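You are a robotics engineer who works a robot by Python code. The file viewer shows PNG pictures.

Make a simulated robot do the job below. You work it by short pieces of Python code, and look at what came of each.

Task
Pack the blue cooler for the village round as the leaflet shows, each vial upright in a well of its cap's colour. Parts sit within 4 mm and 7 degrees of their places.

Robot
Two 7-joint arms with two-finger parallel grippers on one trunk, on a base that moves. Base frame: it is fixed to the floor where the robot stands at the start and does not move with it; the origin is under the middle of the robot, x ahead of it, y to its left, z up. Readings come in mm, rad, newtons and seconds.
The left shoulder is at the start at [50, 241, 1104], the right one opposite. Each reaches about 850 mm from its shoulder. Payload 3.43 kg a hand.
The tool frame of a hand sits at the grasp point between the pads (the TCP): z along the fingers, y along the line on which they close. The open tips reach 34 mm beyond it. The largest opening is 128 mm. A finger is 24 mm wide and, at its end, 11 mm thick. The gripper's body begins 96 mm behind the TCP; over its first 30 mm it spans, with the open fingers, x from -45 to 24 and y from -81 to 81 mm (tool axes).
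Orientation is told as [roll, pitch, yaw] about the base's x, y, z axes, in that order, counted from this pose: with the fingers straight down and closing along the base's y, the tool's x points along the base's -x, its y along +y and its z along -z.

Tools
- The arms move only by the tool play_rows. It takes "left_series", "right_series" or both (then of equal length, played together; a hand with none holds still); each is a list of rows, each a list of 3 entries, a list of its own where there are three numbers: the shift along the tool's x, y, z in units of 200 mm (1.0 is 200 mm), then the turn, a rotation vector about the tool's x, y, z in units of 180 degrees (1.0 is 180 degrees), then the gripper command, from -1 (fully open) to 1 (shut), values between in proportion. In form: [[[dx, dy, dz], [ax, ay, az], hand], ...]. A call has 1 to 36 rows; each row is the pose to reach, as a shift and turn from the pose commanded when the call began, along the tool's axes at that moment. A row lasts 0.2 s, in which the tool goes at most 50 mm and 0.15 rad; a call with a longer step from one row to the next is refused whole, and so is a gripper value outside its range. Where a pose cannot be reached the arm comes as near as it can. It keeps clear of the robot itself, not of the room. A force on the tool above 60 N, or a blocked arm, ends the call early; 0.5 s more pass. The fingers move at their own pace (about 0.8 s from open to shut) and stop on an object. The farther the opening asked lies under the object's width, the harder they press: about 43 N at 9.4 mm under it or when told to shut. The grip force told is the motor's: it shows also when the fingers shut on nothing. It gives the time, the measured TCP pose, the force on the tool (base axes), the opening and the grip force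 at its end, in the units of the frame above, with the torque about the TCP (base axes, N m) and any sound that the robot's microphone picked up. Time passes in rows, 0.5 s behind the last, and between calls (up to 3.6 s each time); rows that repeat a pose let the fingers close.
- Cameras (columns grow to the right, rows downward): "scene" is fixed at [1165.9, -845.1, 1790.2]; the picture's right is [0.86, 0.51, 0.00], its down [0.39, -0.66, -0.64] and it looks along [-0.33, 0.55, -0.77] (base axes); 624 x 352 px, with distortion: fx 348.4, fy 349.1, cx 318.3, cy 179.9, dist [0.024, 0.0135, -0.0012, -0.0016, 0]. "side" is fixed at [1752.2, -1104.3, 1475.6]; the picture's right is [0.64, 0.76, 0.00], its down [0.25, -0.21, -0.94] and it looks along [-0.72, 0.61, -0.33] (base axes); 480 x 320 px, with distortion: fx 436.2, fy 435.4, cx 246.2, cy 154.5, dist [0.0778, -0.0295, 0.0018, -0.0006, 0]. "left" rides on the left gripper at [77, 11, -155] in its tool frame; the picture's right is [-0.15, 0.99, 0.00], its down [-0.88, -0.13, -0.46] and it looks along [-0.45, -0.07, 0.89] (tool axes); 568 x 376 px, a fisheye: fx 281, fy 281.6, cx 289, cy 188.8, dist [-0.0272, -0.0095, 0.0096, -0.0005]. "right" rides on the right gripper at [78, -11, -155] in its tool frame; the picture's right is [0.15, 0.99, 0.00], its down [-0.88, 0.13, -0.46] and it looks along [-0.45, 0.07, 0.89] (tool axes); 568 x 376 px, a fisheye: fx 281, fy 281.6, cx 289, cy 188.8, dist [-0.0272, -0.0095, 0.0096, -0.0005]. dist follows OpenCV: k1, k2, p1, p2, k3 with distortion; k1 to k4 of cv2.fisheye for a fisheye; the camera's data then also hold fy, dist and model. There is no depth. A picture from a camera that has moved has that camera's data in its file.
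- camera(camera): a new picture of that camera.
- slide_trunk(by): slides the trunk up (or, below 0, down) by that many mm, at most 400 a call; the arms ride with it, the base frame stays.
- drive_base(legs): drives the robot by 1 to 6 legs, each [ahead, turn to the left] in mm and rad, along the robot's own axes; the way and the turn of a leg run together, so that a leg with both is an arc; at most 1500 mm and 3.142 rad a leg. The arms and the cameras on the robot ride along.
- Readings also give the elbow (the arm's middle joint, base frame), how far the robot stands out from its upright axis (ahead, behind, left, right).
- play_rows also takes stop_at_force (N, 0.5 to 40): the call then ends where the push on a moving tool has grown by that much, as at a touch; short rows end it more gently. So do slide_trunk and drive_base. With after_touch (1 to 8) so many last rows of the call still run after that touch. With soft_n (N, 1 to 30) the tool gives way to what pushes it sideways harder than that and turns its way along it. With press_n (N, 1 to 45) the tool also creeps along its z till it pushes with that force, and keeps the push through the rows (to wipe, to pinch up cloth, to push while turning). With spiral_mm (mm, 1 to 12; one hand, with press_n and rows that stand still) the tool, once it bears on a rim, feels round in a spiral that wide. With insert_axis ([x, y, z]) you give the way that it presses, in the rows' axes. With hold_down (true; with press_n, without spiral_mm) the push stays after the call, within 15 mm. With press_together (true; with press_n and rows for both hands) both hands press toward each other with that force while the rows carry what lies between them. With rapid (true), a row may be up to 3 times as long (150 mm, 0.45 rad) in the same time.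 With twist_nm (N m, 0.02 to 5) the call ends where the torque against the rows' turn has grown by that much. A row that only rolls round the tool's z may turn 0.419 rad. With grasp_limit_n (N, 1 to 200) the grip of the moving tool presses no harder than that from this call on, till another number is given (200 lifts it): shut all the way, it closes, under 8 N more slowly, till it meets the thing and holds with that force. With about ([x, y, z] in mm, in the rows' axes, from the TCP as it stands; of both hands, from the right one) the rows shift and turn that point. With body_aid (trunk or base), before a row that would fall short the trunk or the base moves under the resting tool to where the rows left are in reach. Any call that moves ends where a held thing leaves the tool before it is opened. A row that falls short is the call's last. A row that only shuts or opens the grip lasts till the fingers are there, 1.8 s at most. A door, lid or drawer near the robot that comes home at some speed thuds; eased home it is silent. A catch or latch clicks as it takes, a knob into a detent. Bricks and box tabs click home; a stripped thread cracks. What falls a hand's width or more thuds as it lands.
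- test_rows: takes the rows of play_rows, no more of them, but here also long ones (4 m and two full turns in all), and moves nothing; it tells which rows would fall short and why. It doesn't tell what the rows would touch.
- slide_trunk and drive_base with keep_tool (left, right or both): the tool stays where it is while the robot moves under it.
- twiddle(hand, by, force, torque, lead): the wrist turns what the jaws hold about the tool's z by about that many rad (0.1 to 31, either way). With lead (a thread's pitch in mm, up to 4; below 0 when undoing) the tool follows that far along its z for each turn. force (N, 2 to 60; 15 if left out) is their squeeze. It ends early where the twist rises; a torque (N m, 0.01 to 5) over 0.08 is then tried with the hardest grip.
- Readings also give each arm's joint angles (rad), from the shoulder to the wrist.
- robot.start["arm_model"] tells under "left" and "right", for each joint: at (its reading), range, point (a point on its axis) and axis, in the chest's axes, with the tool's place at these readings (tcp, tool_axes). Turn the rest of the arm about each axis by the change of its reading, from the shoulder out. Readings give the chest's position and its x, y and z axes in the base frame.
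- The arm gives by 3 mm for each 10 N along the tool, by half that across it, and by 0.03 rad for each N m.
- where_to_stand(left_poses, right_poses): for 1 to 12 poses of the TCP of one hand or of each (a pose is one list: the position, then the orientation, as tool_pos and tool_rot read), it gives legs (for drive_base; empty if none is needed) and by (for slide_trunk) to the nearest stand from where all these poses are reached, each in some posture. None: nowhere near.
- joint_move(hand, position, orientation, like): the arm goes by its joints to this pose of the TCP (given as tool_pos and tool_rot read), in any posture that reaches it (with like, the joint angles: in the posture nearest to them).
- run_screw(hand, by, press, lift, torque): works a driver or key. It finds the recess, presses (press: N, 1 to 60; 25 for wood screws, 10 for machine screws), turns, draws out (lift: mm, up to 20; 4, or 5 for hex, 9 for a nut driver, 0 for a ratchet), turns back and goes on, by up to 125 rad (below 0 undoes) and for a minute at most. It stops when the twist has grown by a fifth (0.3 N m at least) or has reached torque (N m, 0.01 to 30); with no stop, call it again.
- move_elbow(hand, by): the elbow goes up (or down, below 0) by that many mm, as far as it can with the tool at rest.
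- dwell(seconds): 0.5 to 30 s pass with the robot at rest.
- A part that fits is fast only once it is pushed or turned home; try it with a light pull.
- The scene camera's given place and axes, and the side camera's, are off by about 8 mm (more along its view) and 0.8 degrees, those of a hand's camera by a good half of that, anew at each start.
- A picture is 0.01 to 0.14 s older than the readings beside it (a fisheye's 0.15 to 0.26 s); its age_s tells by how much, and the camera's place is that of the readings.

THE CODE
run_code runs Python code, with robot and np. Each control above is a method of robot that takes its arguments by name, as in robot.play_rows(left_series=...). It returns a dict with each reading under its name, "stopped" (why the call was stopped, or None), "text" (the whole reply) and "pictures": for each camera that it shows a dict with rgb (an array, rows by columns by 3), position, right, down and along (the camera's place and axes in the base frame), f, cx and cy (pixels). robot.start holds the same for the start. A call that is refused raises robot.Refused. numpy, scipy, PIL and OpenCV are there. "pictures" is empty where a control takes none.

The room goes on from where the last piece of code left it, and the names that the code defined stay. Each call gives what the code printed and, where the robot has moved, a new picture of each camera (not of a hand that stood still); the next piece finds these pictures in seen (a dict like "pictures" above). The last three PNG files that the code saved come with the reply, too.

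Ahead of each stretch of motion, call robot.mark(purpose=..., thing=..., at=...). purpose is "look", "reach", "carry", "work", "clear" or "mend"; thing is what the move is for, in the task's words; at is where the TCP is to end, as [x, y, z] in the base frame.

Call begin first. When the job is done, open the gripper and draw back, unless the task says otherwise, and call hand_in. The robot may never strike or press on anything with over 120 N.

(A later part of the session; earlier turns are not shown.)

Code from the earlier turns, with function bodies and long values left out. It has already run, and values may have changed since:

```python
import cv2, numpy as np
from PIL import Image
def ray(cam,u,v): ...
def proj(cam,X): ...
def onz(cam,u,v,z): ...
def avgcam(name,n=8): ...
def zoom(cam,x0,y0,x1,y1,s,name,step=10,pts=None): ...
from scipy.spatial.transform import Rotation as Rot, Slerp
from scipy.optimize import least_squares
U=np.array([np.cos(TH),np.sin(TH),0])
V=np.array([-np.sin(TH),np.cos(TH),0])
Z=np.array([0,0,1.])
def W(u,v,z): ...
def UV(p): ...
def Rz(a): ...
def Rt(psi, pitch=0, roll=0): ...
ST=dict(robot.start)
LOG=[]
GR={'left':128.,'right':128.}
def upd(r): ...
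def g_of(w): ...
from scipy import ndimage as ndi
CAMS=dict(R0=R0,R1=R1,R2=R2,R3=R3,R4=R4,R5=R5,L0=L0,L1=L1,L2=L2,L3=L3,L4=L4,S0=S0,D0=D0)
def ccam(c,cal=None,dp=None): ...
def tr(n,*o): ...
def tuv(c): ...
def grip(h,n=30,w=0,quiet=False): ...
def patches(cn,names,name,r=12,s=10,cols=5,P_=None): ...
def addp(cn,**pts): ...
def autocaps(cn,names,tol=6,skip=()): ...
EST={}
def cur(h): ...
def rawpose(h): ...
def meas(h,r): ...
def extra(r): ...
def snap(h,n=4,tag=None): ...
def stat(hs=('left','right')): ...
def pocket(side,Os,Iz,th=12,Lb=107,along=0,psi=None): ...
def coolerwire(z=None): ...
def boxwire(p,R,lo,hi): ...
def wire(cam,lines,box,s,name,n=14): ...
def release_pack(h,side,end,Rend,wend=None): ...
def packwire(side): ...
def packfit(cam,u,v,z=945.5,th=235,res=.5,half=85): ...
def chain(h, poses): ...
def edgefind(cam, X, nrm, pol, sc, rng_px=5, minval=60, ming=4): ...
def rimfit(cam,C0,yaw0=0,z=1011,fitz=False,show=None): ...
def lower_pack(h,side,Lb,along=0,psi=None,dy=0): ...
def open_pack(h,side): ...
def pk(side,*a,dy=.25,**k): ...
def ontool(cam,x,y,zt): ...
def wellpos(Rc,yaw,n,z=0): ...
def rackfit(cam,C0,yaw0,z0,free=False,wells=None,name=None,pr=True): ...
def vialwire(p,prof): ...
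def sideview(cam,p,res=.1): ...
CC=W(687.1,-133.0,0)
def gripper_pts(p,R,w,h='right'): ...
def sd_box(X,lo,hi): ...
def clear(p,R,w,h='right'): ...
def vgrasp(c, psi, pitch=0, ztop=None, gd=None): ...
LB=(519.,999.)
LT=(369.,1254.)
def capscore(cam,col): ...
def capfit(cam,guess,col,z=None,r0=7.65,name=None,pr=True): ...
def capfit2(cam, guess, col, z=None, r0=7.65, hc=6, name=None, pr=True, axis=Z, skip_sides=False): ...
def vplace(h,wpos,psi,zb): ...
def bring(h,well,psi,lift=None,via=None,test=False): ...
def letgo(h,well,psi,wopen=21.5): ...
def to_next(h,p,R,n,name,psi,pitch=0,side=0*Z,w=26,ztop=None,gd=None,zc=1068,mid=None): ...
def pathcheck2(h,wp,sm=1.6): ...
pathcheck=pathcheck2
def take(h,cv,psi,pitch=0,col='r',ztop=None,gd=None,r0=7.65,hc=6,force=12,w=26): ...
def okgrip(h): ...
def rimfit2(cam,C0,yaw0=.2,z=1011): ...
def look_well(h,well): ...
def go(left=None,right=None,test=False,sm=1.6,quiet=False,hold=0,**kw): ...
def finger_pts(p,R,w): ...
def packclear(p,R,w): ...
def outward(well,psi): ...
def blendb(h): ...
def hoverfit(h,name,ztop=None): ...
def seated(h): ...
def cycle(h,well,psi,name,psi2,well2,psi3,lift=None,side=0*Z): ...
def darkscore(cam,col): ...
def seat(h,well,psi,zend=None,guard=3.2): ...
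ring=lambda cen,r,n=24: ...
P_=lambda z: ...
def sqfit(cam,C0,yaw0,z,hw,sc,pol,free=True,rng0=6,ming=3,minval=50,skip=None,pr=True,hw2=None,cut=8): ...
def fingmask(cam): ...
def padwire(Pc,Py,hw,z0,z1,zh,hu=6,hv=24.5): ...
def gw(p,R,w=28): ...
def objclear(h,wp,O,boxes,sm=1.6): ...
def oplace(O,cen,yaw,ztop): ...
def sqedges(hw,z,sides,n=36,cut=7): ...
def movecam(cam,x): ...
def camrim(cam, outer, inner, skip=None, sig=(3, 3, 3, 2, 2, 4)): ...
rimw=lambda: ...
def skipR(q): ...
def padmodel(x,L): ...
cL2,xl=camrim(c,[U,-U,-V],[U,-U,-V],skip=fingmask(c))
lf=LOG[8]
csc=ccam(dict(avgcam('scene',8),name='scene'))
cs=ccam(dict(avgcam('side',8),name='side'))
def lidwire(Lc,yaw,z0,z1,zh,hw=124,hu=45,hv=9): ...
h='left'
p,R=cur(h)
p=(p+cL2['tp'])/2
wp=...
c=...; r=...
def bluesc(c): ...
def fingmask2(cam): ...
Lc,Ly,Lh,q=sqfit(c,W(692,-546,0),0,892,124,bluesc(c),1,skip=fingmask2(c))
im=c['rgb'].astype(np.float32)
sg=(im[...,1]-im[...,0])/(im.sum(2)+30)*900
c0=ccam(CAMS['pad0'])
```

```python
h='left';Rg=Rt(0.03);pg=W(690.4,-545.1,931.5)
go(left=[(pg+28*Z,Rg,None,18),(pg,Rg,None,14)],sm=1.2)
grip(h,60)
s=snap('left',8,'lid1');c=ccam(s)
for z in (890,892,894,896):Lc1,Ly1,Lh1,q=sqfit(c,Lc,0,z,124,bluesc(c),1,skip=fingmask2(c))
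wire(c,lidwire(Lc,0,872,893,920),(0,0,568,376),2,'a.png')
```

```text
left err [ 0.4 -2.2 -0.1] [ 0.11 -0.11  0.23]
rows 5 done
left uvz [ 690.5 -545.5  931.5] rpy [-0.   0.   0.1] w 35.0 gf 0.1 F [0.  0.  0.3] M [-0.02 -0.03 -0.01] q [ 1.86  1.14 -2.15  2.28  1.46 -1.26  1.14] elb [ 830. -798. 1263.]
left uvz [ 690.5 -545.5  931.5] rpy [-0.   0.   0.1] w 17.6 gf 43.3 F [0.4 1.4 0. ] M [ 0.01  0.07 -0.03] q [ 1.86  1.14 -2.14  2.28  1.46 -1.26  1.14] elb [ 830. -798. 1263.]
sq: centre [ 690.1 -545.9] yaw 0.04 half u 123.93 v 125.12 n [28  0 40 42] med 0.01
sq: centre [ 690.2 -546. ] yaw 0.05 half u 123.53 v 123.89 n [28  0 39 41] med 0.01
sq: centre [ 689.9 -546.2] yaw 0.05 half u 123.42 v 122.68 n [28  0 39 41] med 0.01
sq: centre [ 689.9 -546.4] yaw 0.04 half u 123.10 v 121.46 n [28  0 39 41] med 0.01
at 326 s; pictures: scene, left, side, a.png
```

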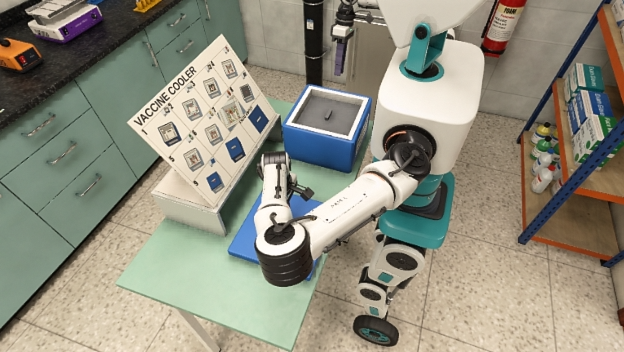

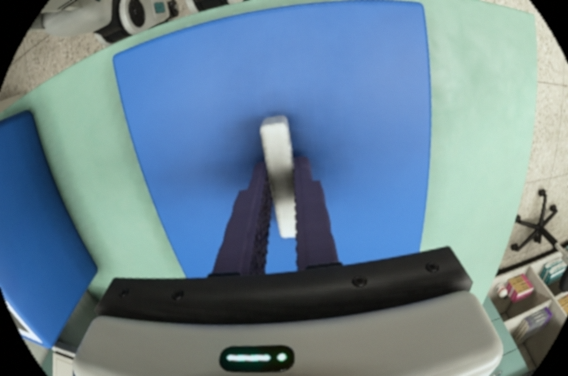

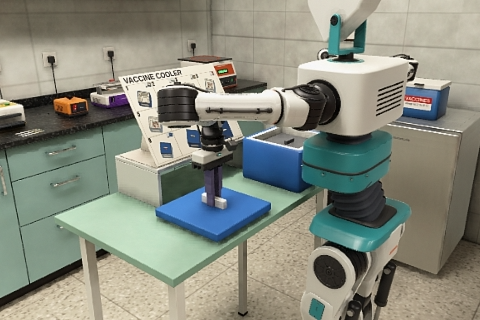

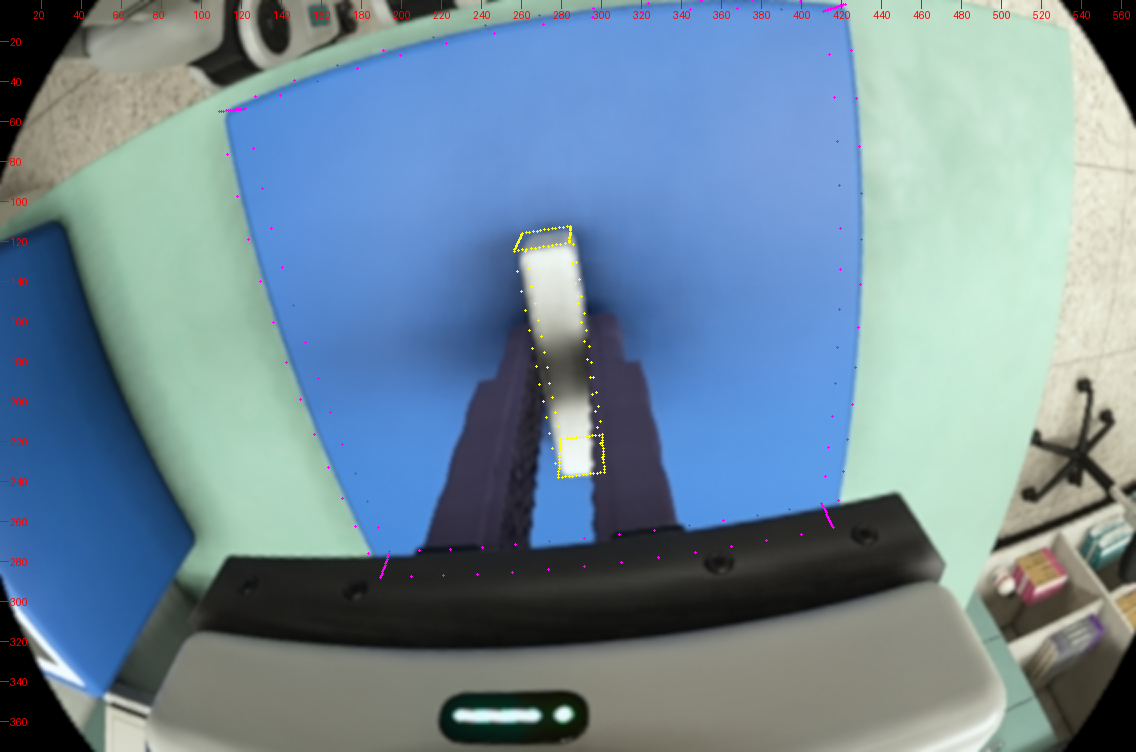

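```python
csc=ccam(dict(avgcam('scene',4),name='scene'));cs=ccam(dict(avgcam('side',4),name='side'))
print({k:np.round(v,1) for k,v in ST.items() if 'chest' in k or 'stand' in k or 'base' in k or 'trunk' in k})
Rw=np.stack([U,V,Z],1)
bx=[(boxwire(0*Z,Rw,(880,-400,1040),(1120,-170,1290)),(255,0,255)),(boxwire(0*Z,Rw,(880,-400,930),(1120,-170,1040)),(255,255,0))]
wire(csc,bx,(350,30,490,260),4,'a.png',25);wire(cs,bx,(280,40,420,240),5,'b.png',25)
c3=ccam(CAMS['pad3']);wire(c3,bx,(0,0,220,260),4,'c.png',40)
```

```text
{'trunk travel left (down, up)': array([-403.,   -2.]), 'stands out': array([426., 280., 583., 607.]), 'chest position': array([1061.9,  -81.5, 1232.5]), 'chest axes': array([[-1. , -0.2,  0. ],
       [ 0.2, -1. ,  0. ],
       [ 0. ,  0. ,  1. ]])}
at 326 s; pictures: a.png, b.png, c.png
```

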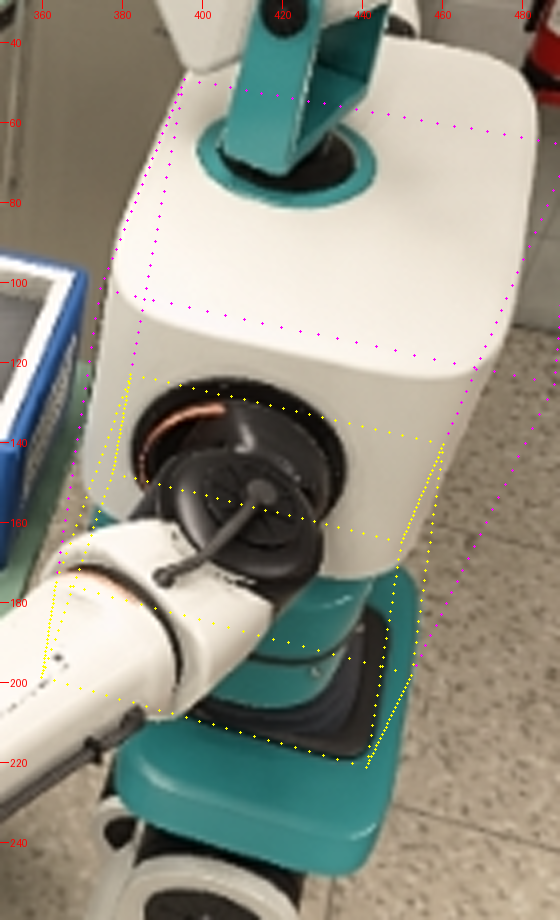

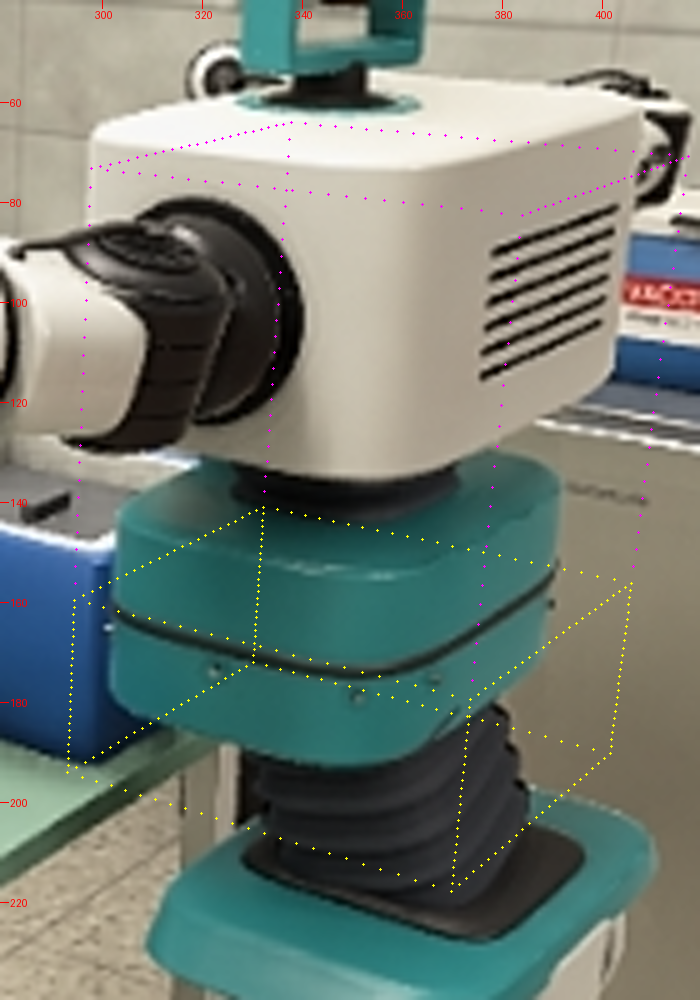

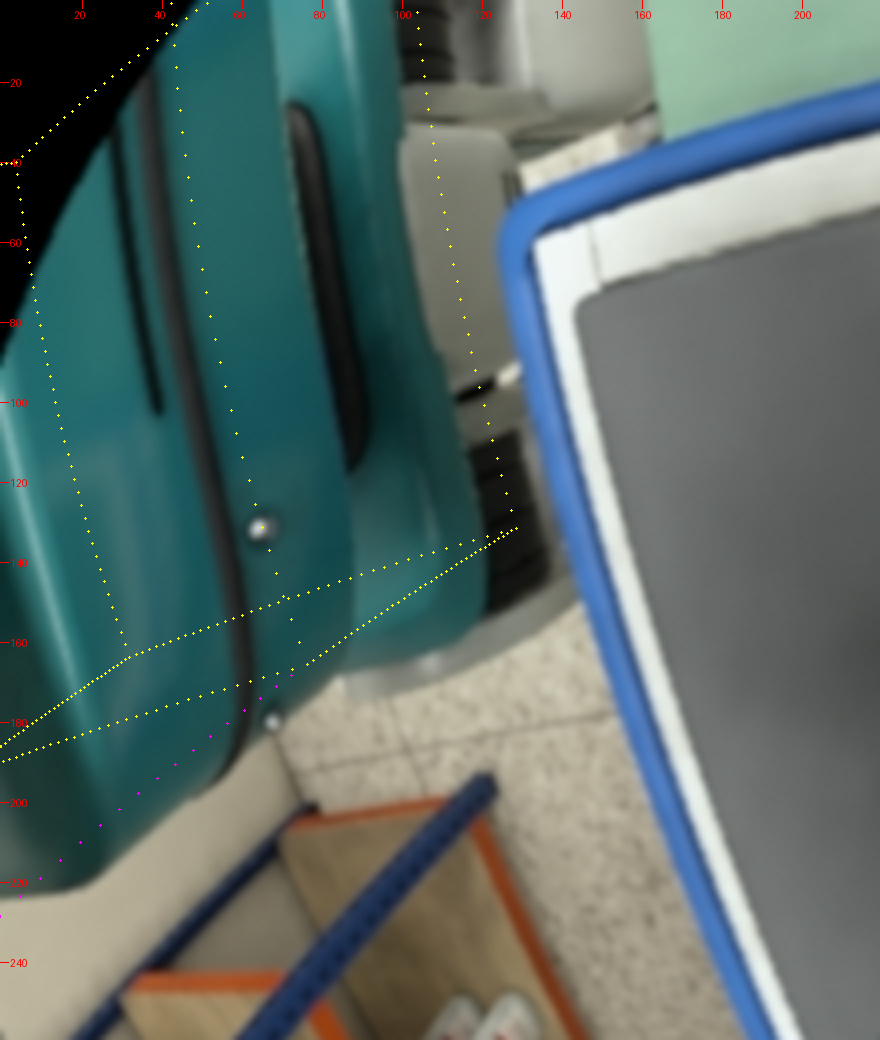

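```python
h='left';p,R=cur(h)
LID=dict(t=R.T@(W(690.0,-546.0,892)-p),R=R.T@Rz(np.radians(.05))@np.stack([U,V,Z],1),hw=124,th=34.5)
print(LID['t'].round(1))
BX2=dict(shelf=((320,-626,857),(529,-180,1010)),leaf1=((360,-618,999),(521,-185,1030)),leaf2=((360,-618,1030),(503,-185,1260)),trunk=((882,-425,900),(1120,-145,1320)),cooler=((563,-258,857),(812,-9,1011)),rhand=((590,35,990),(800,230,1300)))
ph,Rh=oplace(LID,CC,.2-90,1011+34.5+11)
wp=[(p+16*Z,R,None,14),(W(696,-546,1030),R,None,40),(W(700,-540,1104),Rt(-8),None,42),(W(698,-480,1112),Rt(-58),None,42),(W(691,-340,1111),Rh,None,42),(ph*np.array([1,1,0])-28*V+1109*Z,Rh,None,42),(ph,Rh,None,20)]
objclear('left',wp,LID,BX2);pathcheck('left',wp);r=go(left=wp,test=True);print(UV(ph))
```

```text
[-0.5  0.5 39.5]
object clear {'shelf': (24, 7), 'leaf1': (6, 9), 'leaf2': (19, 10), 'trunk': (37, 6), 'cooler': (11, 23), 'rhand': (44, 23)} rows 24
clear {'body': (122, 'shelf', 0), 'cam': (219, 'cooler', 23), 'wrist': (132, 'leaf', 0), 'fing': (64, 'cooler', 18)}
test rows 24 every row is in reach
[ 687.6 -133.5 1096. ]
at 326 s; pictures: scene, side
```

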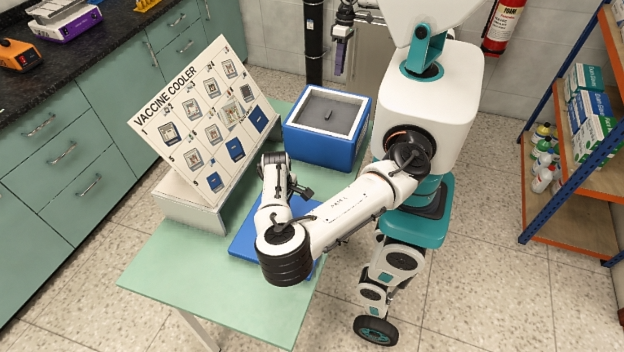

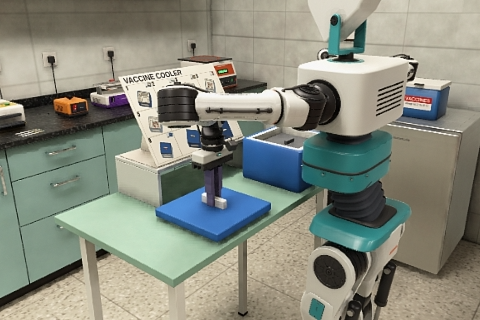

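```python
wp=[(p+16*Z,R,None,14),(W(700,-546,1030),R,None,40),(W(712,-544,1110),Rt(-8),None,42),(W(711,-500,1120),Rt(-60),None,42),(W(696,-370,1116),Rh,None,42),(ph*np.array([1,1,0])-28*V+1109*Z,Rh,None,42),(ph,Rh,None,20)]
objclear('left',wp,LID,BX2);r=go(left=wp,test=True)
if 'every row' in r['text']:
    robot.mark(purpose='carry',thing='blue lid onto the cooler',at=list(map(float,ph-25*Z)))
    go(left=wp)
    s=snap('left',8,'lid2');c=ccam(s);sR=snap('right',8,'lid2R');cR=ccam(sR)
    Image.fromarray(cv2.resize(c['rgb'],None,fx=2,fy=2,interpolation=cv2.INTER_CUBIC)).save('a.png')
    zoom(cR,340,0,568,280,4,'b.png')
    cs=ccam(dict(avgcam('side',8),name='side'));zoom(cs,230,100,330,200,9,'c.png')
```

```text
object clear {'shelf': (33, 8), 'leaf1': (20, 9), 'leaf2': (32, 10), 'trunk': (32, 6), 'cooler': (11, 23), 'rhand': (44, 23)} rows 24
test rows 24 every row is in reach
left err [ 1.8 -0.1 -1.8] [-0.02  0.09  0.28]
rows 24 done
left uvz [ 688.6 -133.5 1095. ] rpy [  0.    0.  -89.6] w 17.3 gf 43.2 F [-1.2  0.2 -3.5] M [0.01 0.01 0.  ] q [ 2.01 -0.22 -1.68  1.4   2.03 -1.46  0.02] elb [ 703. -435. 1359.]
at 331 s; pictures: scene, left, side, a.png, b.png, c.png
```

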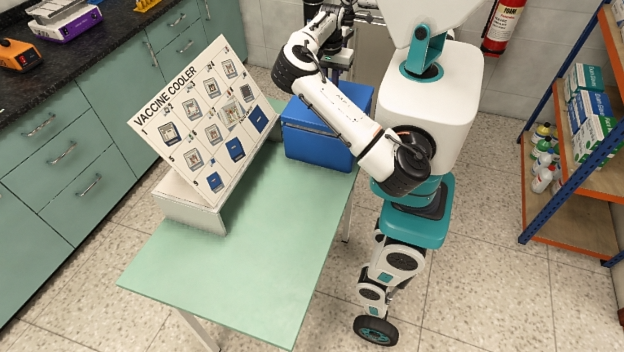

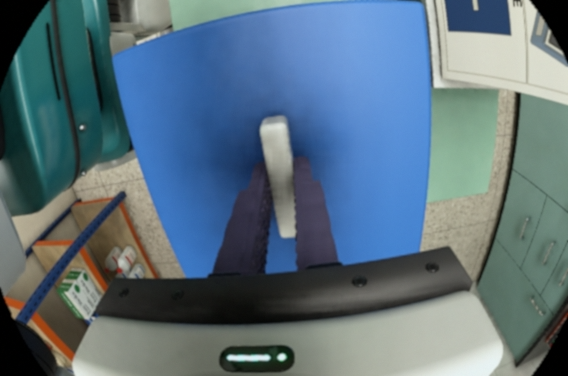

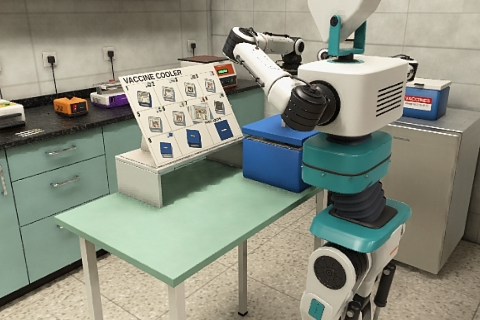

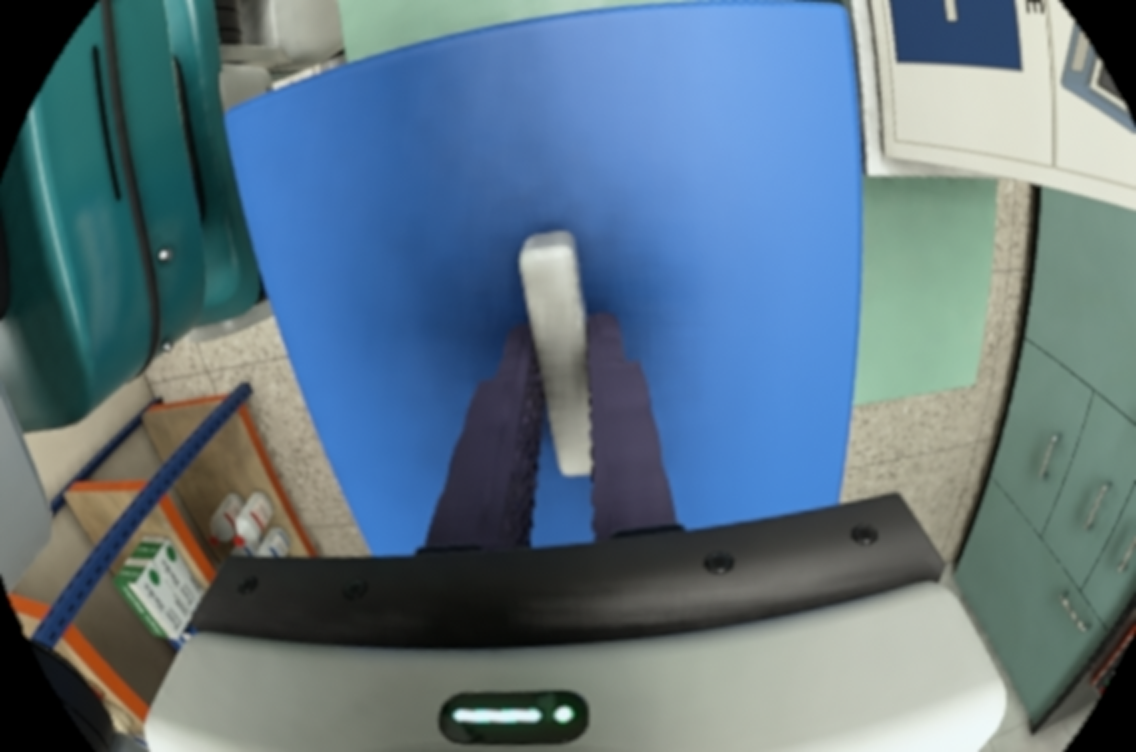

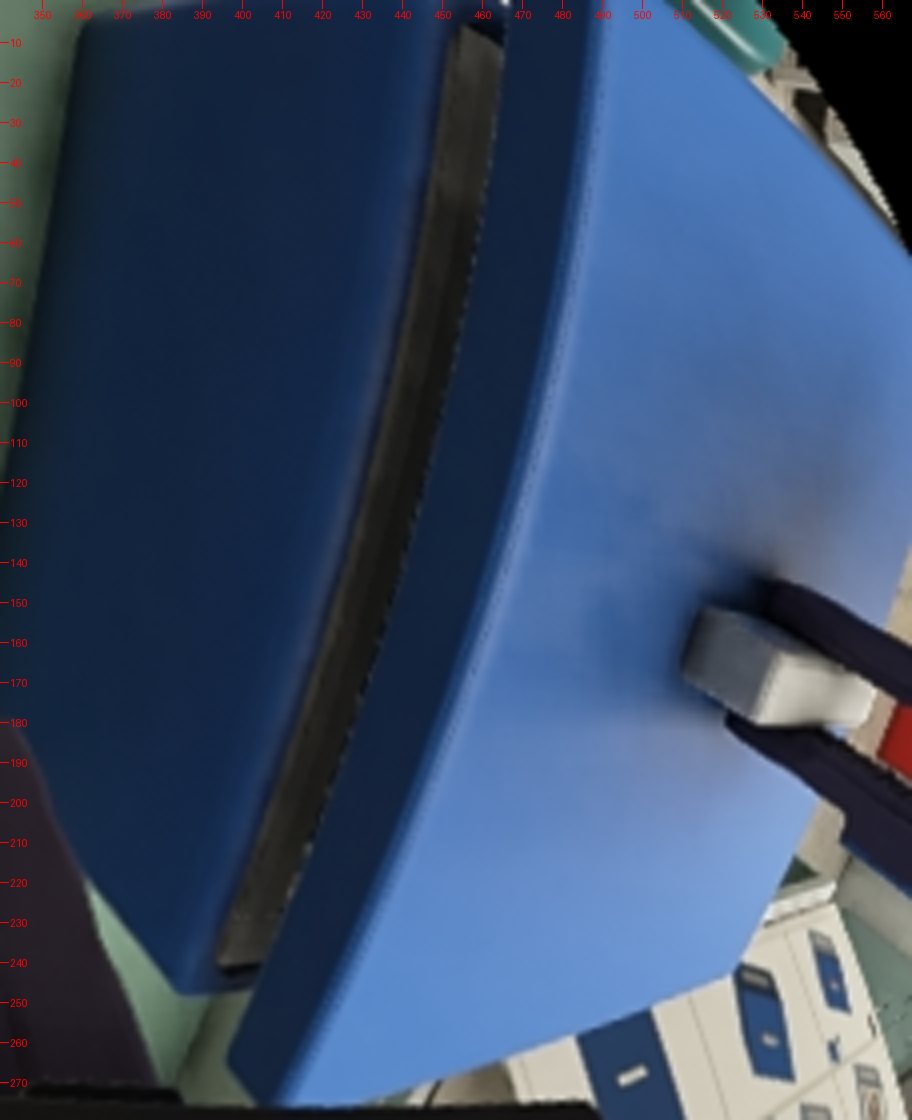

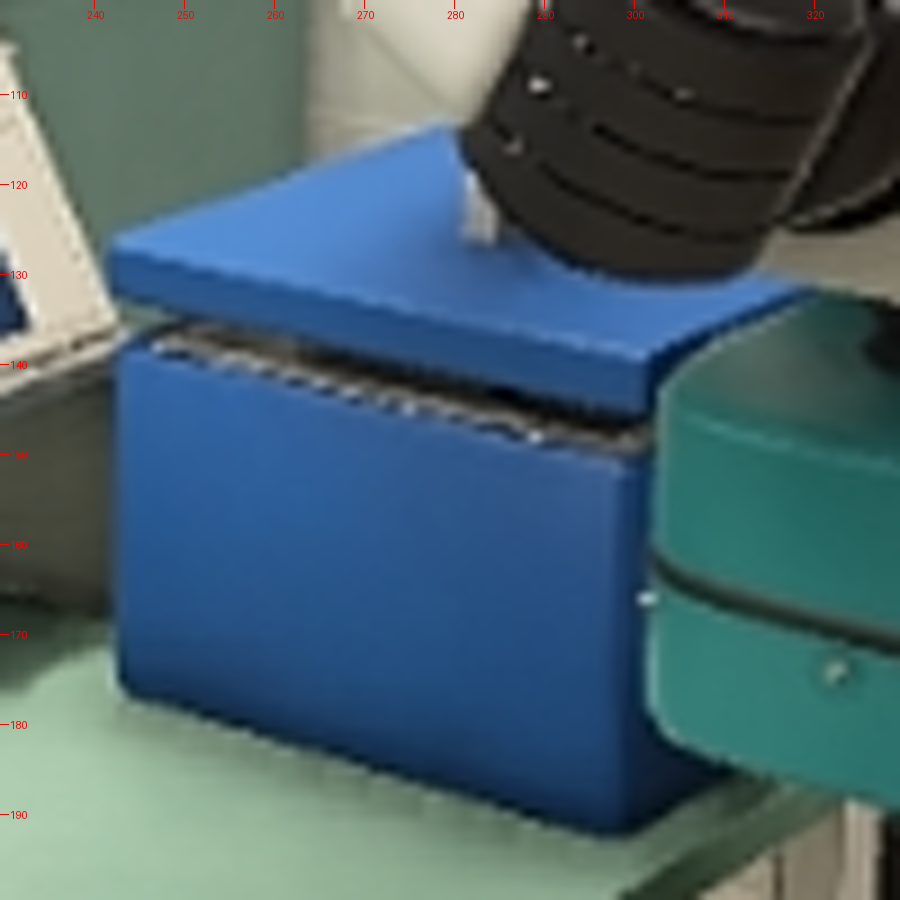

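```python
c3=ccam(CAMS['pad3']);c3,_=camrim(c3,[U,-U,-V],[],skip=fingmask(c3))
c4=ccam(CAMS['pad4']);c4,_=camrim(c4,[U,-U,-V],[U,-U,-V],skip=fingmask(c4))
def samp(cam,X):
    q=proj(cam,X).astype(np.float32);g=cv2.GaussianBlur(cam['rgb'].astype(np.float32),(0,0),.8)
    return np.stack([ndi.map_coordinates(g[...,k],[q[:,1],q[:,0]],order=1,mode='nearest') for k in range(3)],1)
def onplane(cam,px,a,n):
    out=[]
    for u_,v_ in px:
        o,d=ray(cam,u_,v_);out.append(o+d*((a-o)@n)/(d@n))
    return np.array(out)
a_=W(LB[0],0,LB[1]);e_=W(LT[0]-LB[0],0,LT[1]-LB[1]);nl=np.cross(e_,V);nl/=np.linalg.norm(nl)
grid=lambda x0,x1,y0,y1,s=1.5:[(x,y) for x in np.arange(x0,x1,s) for y in np.arange(y0,y1,s)]
patches=[onplane(c,grid(444,520,4,72),a_,nl),onplane(c,grid(480,506,100,185),857.5*Z,Z),onplane(c,grid(436,485,185,210),857.5*Z,Z),onplane(c,grid(164,182,2,24),857.5*Z,Z)]
def align(cam,ref,patches,sig=(4,4,4,1.5,1.5,2)):
    T=[samp(ref,X) for X in patches];nz=lambda a:(a-a.mean(0))/(a.std(0).mean()+1e-6)
    inb=[(proj(ref,X)[:,1]>1.5) for X in patches]
    f=lambda x:np.concatenate([((nz(samp(movecam(cam,x),X)[m])-nz(t[m]))/np.sqrt(m.sum())*40).ravel() for X,t,m in zip(patches,T,inb)]+[x/np.array(sig)])
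    s_=least_squares(f,np.zeros(6),diff_step=None,x_scale=1,jac=lambda x:np.stack([(f(x+.2*e)-f(x-.2*e))/.4 for e in np.eye(6)],1))
    print('align',s_.x.round(2),'cost %.1f from %.1f'%(s_.cost,.5*(f(np.zeros(6))**2).sum()));return movecam(cam,s_.x)
for ref in (c3,c4):
    ca=align(c,ref,patches if ref is c3 else patches[1:3]+[patches[0]]);p,R=ca['tp'],ca['tR'];M=np.stack([U,V,Z],1).T@R@LID['R']
    print('lid top centre',UV(p+R@LID['t']),'rpy',np.degrees(Rot.from_matrix(M).as_euler('xyz')).round(2))
# did the lid shift in the hand?
c1=ccam(CAMS['lid1']);X=np.array([c1['tp']+c1['tR']@(LID['t']+LID['R']@np.array([a,b,0])) for a,b in [(124,t) for t in np.linspace(-115,115,12)]+[(t,124) for t in np.linspace(-40,115,8)]+[(t,-124) for t in np.linspace(-60,115,8)]])
wire(c,[(boxwire(c['tp']+c['tR']@LID['t'],c['tR']@LID['R'],(-124,-124,0),(124,124,.01)),(255,0,255))],(100,0,450,280),3,'c.png',30)
cD=ccam(CAMS['padDone']);cD,xd=camrim(cD,[U,-U,V,-V],[U,-U,V,-V])
pR=[onplane(cR,grid(300,345,20,140),857.5*Z,Z),onplane(cR,grid(240,305,10,60),300*Z,Z),onplane(cR,grid(384,402,225,252),1008*Z,Z),onplane(cR,grid(350,368,2,60),860*Z,Z)]
cR2=align(cR,cD,pR,sig=(2,2,2,2,2,2))
ca=align(c,c3,patches);p,R=ca['tp'],ca['tR']
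Lw=[(boxwire(p+R@LID['t'],R@LID['R'],(-124,-124,-20),(124,124,0)),(255,0,255)),(boxwire(p+R@LID['t'],R@LID['R'],(-45,-9,0),(45,9,27)),(255,255,0))]
cRb=dict(cR2,rgb=np.clip((cR2['rgb']/255.)**.6*255,0,255).astype(np.uint8))
wire(cRb,Lw+rimw(),(430,0,568,135),8,'a.png',60);wire(cRb,Lw+rimw(),(380,135,568,280),6,'b.png',60)
```

```text
cam shift [-0.12  0.19 -2.08 -1.5  -0.43  0.06] n 108 med 0.03
cam shift [ 1.15 -1.92 -0.3   0.18 -0.66  0.9 ] n 197 med 0.22
align [ -5.57  -3.    -2.49  13.66 -23.21  -2.44] cost 1163.8 from 2662.5
lid top centre [ 683.4 -135.5 1053. ] rpy [  1.29   0.77 -89.79]
align [  4.54  -4.04  17.75 -31.66 -38.12 -31.8 ] cost 8129.9 from 9417.7
lid top centre [ 694.1 -138.4 1073.3] rpy [  2.16  -1.8  -91.52]
cam shift [-0.23 -0.16 -0.72  0.15  0.53 -3.18] n 288 med 0.11
align [-2.18  2.22  4.41 -0.55 -1.07 -1.87] cost 4291.6 from 4819.2
align [ -5.57  -3.    -2.49  13.66 -23.21  -2.44] cost 1163.8 from 2662.5
at 331 s; pictures: c.png, a.png, b.png
```

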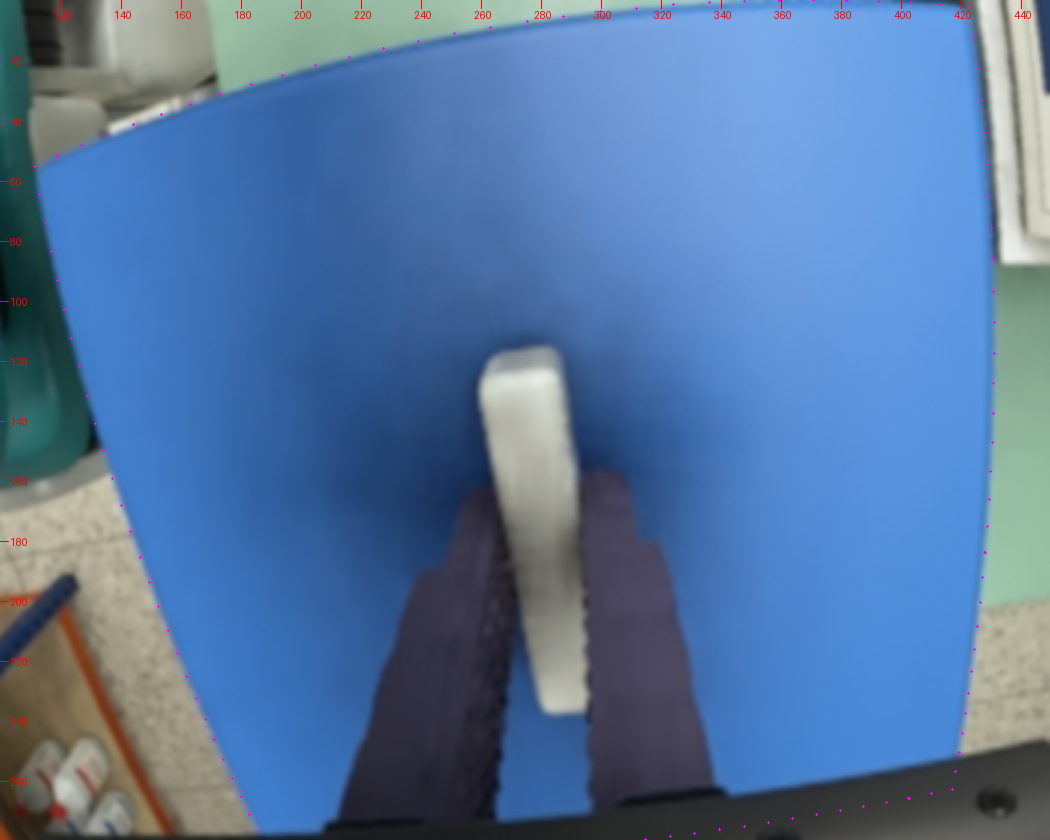

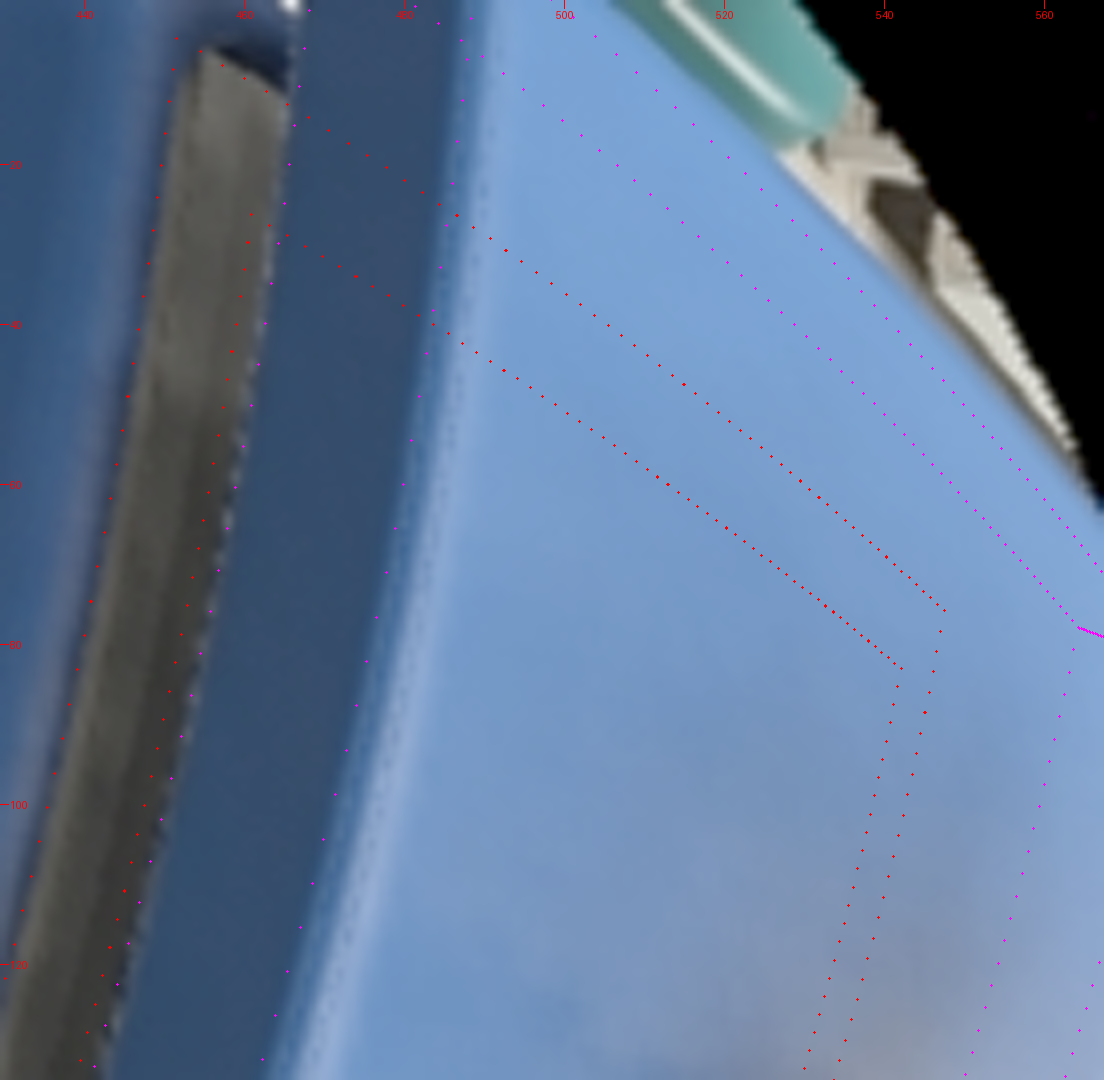

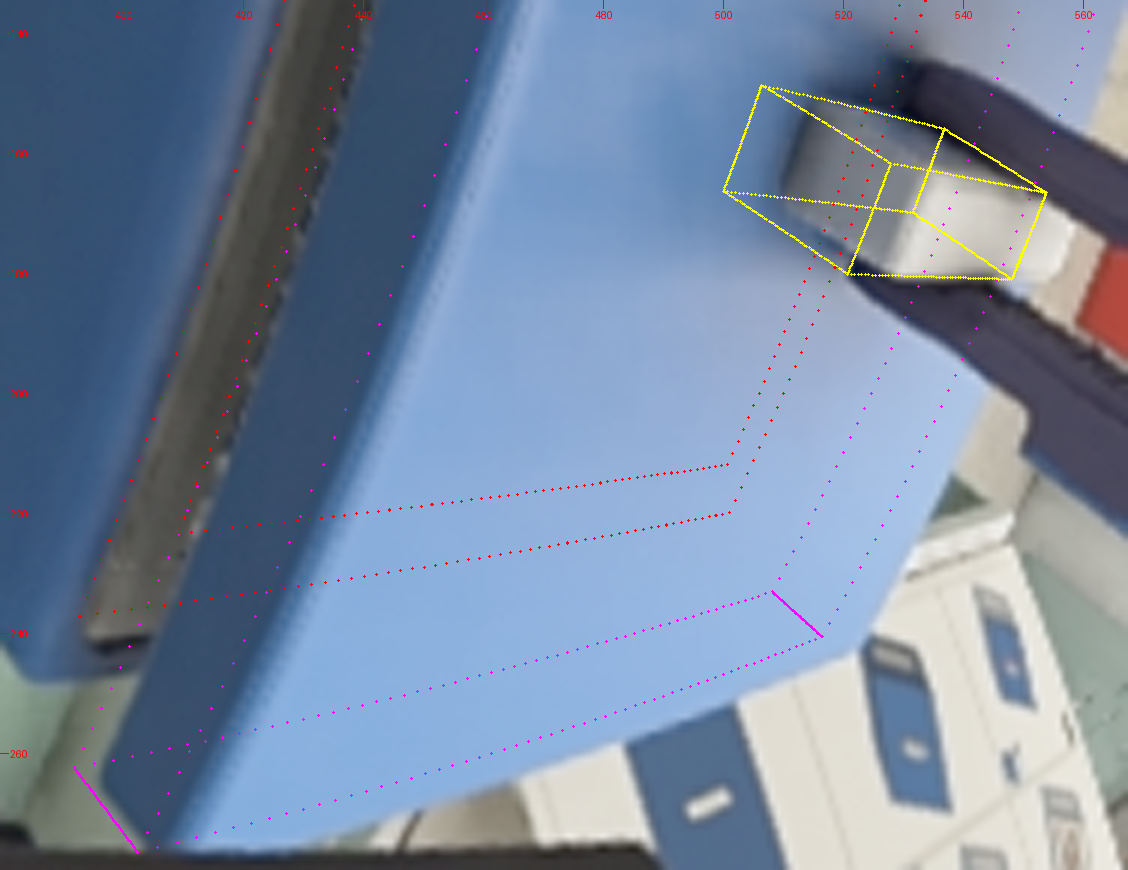

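```python
def tedges(cam):
    im=cam['rgb'].astype(np.float32);sg=(im[...,1]-im[...,0])/(im.sum(2)+30)*900;o={}
    for nm,X,N,k in [('far',np.array([W(313,v,857.5) for v in np.linspace(-120,20,30)]),-U,0),('right',np.array([W(u,45,857.5) for u in np.linspace(325,400,30)]),V,1),('near',np.array([W(833,v,857.5) for v in np.linspace(-345,-310,12)]),U,0)]:
        q,n,ok=edgefind(cam,X,np.tile(N,(len(X),1)),-1,sg,5,40,2)
        if ok.sum():o[nm]=round(float(np.median([UV(onz(cam,*qq,857.5)*1000)[k]/1000 for qq in q[ok]])),2),int(ok.sum())
    return o
print('pad3',tedges(c3));print('pad4',tedges(c4));print('now',tedges(c),UV(c['tp']))
for sig in [(4,4,4,.05,.05,.05)]:
    ca=align(c,c3,[onplane(c,grid(446,520,16,76),a_,nl)],sig=sig);print(UV(ca['tp']),tedges(ca))
# right camera: image shift of the background since the rim fit
A_=CAMS['padDone']['rgb'].astype(np.float32).mean(2);B_=cR['rgb'].astype(np.float32).mean(2)
for (x0,x1,y0,y1) in [(70,230,20,130),(200,330,5,110),(500,556,246,272),(536,556,20,45)]:
    w_=np.eye(2,3,dtype=np.float32);cc_,w_=cv2.findTransformECC(A_[y0:y1,x0:x1],B_[y0:y1,x0:x1],w_,cv2.MOTION_TRANSLATION,(3,100,1e-6),None,3);print(round(cc_,3),w_[:,2].round(2))
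```

```text
pad3 {'far': (310.3, 30), 'right': (44.48, 30), 'near': (831.86, 9)}
pad4 {'far': (300.69, 1), 'right': (44.51, 30), 'near': (832.31, 6)}
now {'far': (311.65, 30), 'right': (46.08, 30), 'near': (832.8, 10)} [ 688.6 -133.5 1095. ]
align [ 0.06 -2.17 -0.75  0.    0.    0.  ] cost 2.9 from 211.1
[ 688.6 -135.7 1094.3] {'far': (312.32, 30), 'right': (43.39, 30), 'near': (832.61, 11)}
0.99 [0.02 0.04]
0.987 [0.17 0.12]
0.978 [0.11 0.17]
0.956 [0.04 0.12]
at 331 s; pictures: none, as the robot has not moved
```

```python
cR2=dict(cD,rgb=cR['rgb'],cx=cD['cx']+.1,cy=cD['cy']+.12)
im=cR['rgb'].astype(np.float32);nb=-(im[...,2]-im[...,0])/(im.sum(2)+20)*400
x=np.array([687.3,-134.9,1055,.4,124,124]);ss=np.linspace(-.97,.97,60);o_=np.ones_like(ss)
def lidmodel(x,L):return W(x[0],x[1],x[2])+(L[:,:1]*U*x[4]+L[:,1:2]*V*x[4]+L[:,2:3]*Z)@Rz(np.radians(x[3])).T
sets=[(np.c_[o_,ss,-.5*o_],U,lambda q:(q[:,1]>4)&(q[:,0]<560)),(np.c_[-o_,ss,-.5*o_],-U,lambda q:(q[:,1]<268)&(q[:,0]<518)&~((q[:,0]>482)&(q[:,0]<507))),(np.c_[ss,-o_,-.5*o_],-V,lambda q:(q[:,0]<564)&((q[:,1]>203)|(q[:,1]<152))),(np.c_[ss,o_,-20.*o_],V,lambda q:(q[:,1]>14)&(q[:,1]<262))]
x=x[:5]
for it in range(4):
    ob=[]
    for L_,n_,m_ in sets:
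        q,n,ok=edgefind(cR2,lidmodel(x,L_),np.tile(n_,(len(L_),1)),1,nb,4,5,3);ob.append((q,n,ok&m_(q)))
    res=lambda x:[((proj(cR2,lidmodel(x,s_[0]))-q)*n).sum(1)[ok] for s_,(q,n,ok) in zip(sets,ob)]
    x=least_squares(lambda x:np.r_[np.concatenate(res(x)[:3])/.4,(x[4]-124)/.1,(x[2]-1054.6)/.15],x,loss='soft_l1').x
print(x.round(2).tolist(),[(len(r_),round(float(np.mean(r_)),2),round(float(np.std(r_)),2)) for r_ in res(x) if len(r_)])
Rp=Rz(np.radians(x[3]))@np.stack([U,V,Z],1)
Lw=[(boxwire(W(*x[:3]),Rp,(-124,-124,-20),(124,124,0)),(255,0,255)),(boxwire(W(*x[:3]),Rp,(-9,-45,0),(9,45,27)),(255,255,0))]
cRb=dict(cR2,rgb=np.clip((cR2['rgb']/255.)**.6*255,0,255).astype(np.uint8))
wire(cRb,Lw+rimw(),(430,0,568,135),8,'a.png',60);wire(cRb,Lw+rimw(),(380,135,568,280),6,'b.png',60)
```

```text
[688.65, -132.81, 1057.28, 1.32, 124.09] [(28, -0.19, 0.73), (21, -0.27, 0.67), (17, -0.52, 0.83), (54, -1.16, 0.74)]
at 331 s; pictures: a.png, b.png
```

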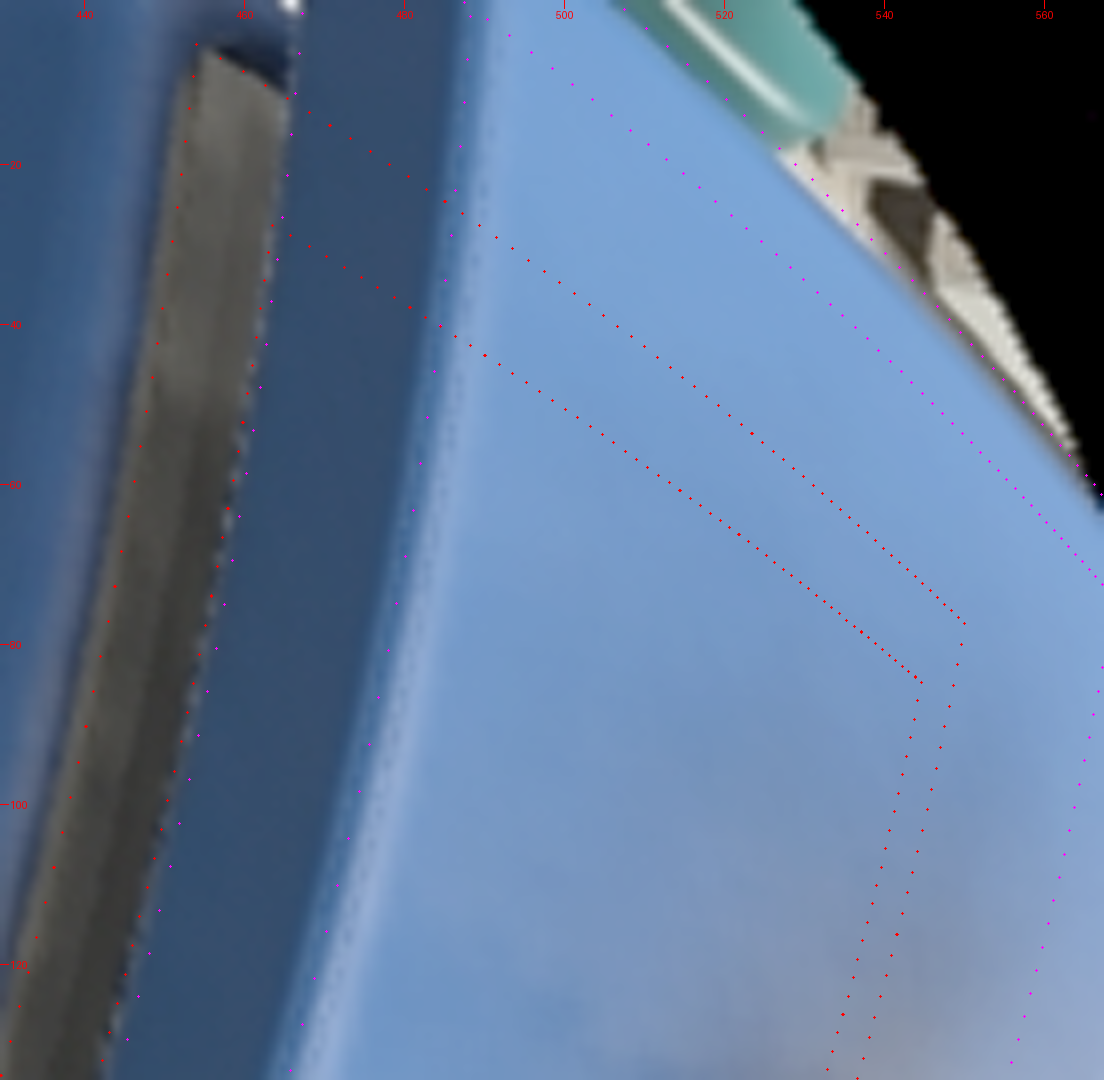

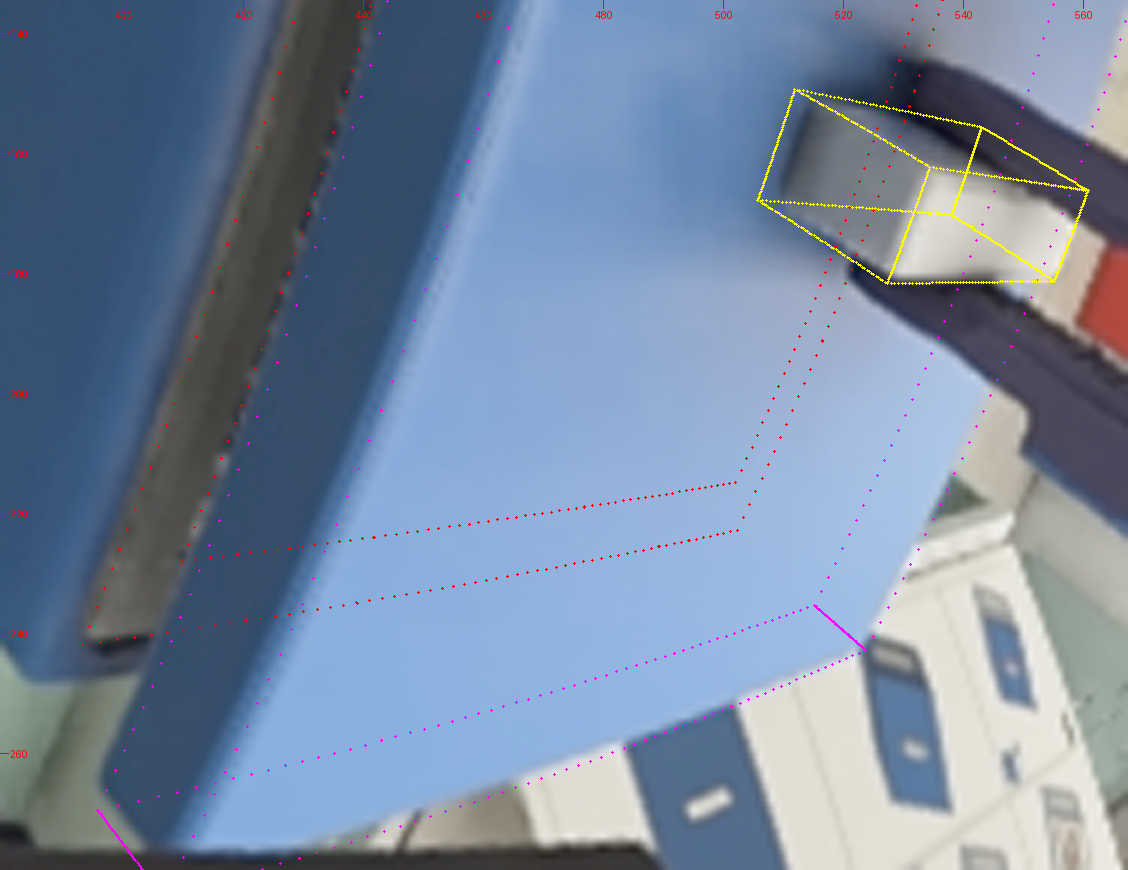

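```python
cLn=movecam(c,np.array([-.8,-1.9,-.5,0,0,0]))
def sil(x,cam,n_,ss,zrel,up):
    # silhouette of a rounded edge; x=(u,v,ztop,yaw,hw,r,th,tiltU,tiltV)
    Rr=Rz(np.radians(x[3]))@Rot.from_rotvec(np.radians(x[7]*U+x[8]*V)).as_matrix();n=Rr@n_;t=Rr@np.cross(Z,n_);z=Rr@Z;r=x[5]
    Cn=W(x[0],x[1],x[2])+n*(x[4]-r)+z*(-r if up else -x[6]+r)+np.outer(ss*(x[4]-8),t)
    d=Cn[0]-cam['position'];d-=t*(d@t);m=np.cross(t,d);m/=np.linalg.norm(m)
    if m@(n+(z if up else -z))<0:m=-m
    return Cn+r*m,m
ss=np.linspace(-1,1,70);RR=cR['rgb'][...,0].astype(np.float32);RL=c['rgb'][...,0].astype(np.float32);fm=fingmask2(c)
sets=[(cR2,U,1,RR,lambda q:(q[:,1]>20)&(q[:,0]<560)&(q[:,0]>528)&~((q[:,0]>541)&(q[:,0]<558))),(cR2,-U,1,RR,lambda q:(q[:,1]<272)&(q[:,0]<518)&~((q[:,0]>480)&(q[:,0]<507))),(cR2,-V,1,RR,lambda q:(q[:,0]<565)&(((q[:,1]>203)&(q[:,1]<214))|(q[:,1]>226)|(q[:,1]<152))),(cR2,V,0,RR,lambda q:(q[:,1]>14)&(q[:,1]<264)),
      (cLn,U,1,RL,lambda q:(q[:,1]>170)&(q[:,1]<268)),(cLn,-U,1,RL,lambda q:(q[:,1]>100)&(q[:,1]<244)),(cLn,-V,1,RL,lambda q:(q[:,0]>175)&(q[:,0]<300))]
x=np.array([687.5,-134.9,1056,.4,123.5,3,20,0,0])
for it in range(5):
    ob=[]
    for cam_,n_,up,sc_,m_ in sets:
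        X,m=sil(x,cam_,n_,ss,0,up);q=proj(cam_,X);n=proj(cam_,X+m)-q;n/=np.linalg.norm(n,axis=1)[:,None]
        os_=np.arange(-5,5.01,.25);G=(q[:,None]+os_[None,:,None]*n[:,None]).astype(np.float32)
        g=ndi.gaussian_filter1d(cv2.remap(sc_,G[...,0],G[...,1],cv2.INTER_CUBIC),2.5,axis=1,order=1)[:,6:-6]*4;j=g.argmax(1)
        ob.append((q+os_[6+j][:,None]*n,n,(g.max(1)>4)&(j>0)&(j<g.shape[1]-1)&m_(q)))
    res=lambda x:[((proj(s_[0],sil(x,s_[0],s_[1],ss,0,s_[2])[0])-q)*n).sum(1)[ok] for s_,(q,n,ok) in zip(sets,ob)]
    x=least_squares(lambda x:np.r_[np.concatenate(res(x))/.5,(x[5]-3)/.7,(x[6]-20)/1.5,x[7:]/.1],x,loss='soft_l1').x
print(x.round(2).tolist());print([(len(r_),round(float(np.mean(r_)),2),round(float(np.std(r_)),2)) for r_ in res(x) if len(r_)])
pts=np.vstack([proj(cR2,sil(x,cR2,s_[1],ss,0,s_[2])[0]) for s_ in sets[:4]])
zoom(cRb,380,0,568,280,4,'a.png',20,pts)
```

```text
[687.62, -133.43, 1057.26, 0.42, 126.31, 8.51, 24.39, -0.04, 0.06]
[(12, -0.96, 0.96), (30, -0.28, 0.88), (17, -0.45, 0.93), (51, -0.2, 0.84), (33, 0.17, 0.18), (42, 0.04, 0.14), (28, -0.01, 0.1)]
at 331 s; pictures: a.png
```

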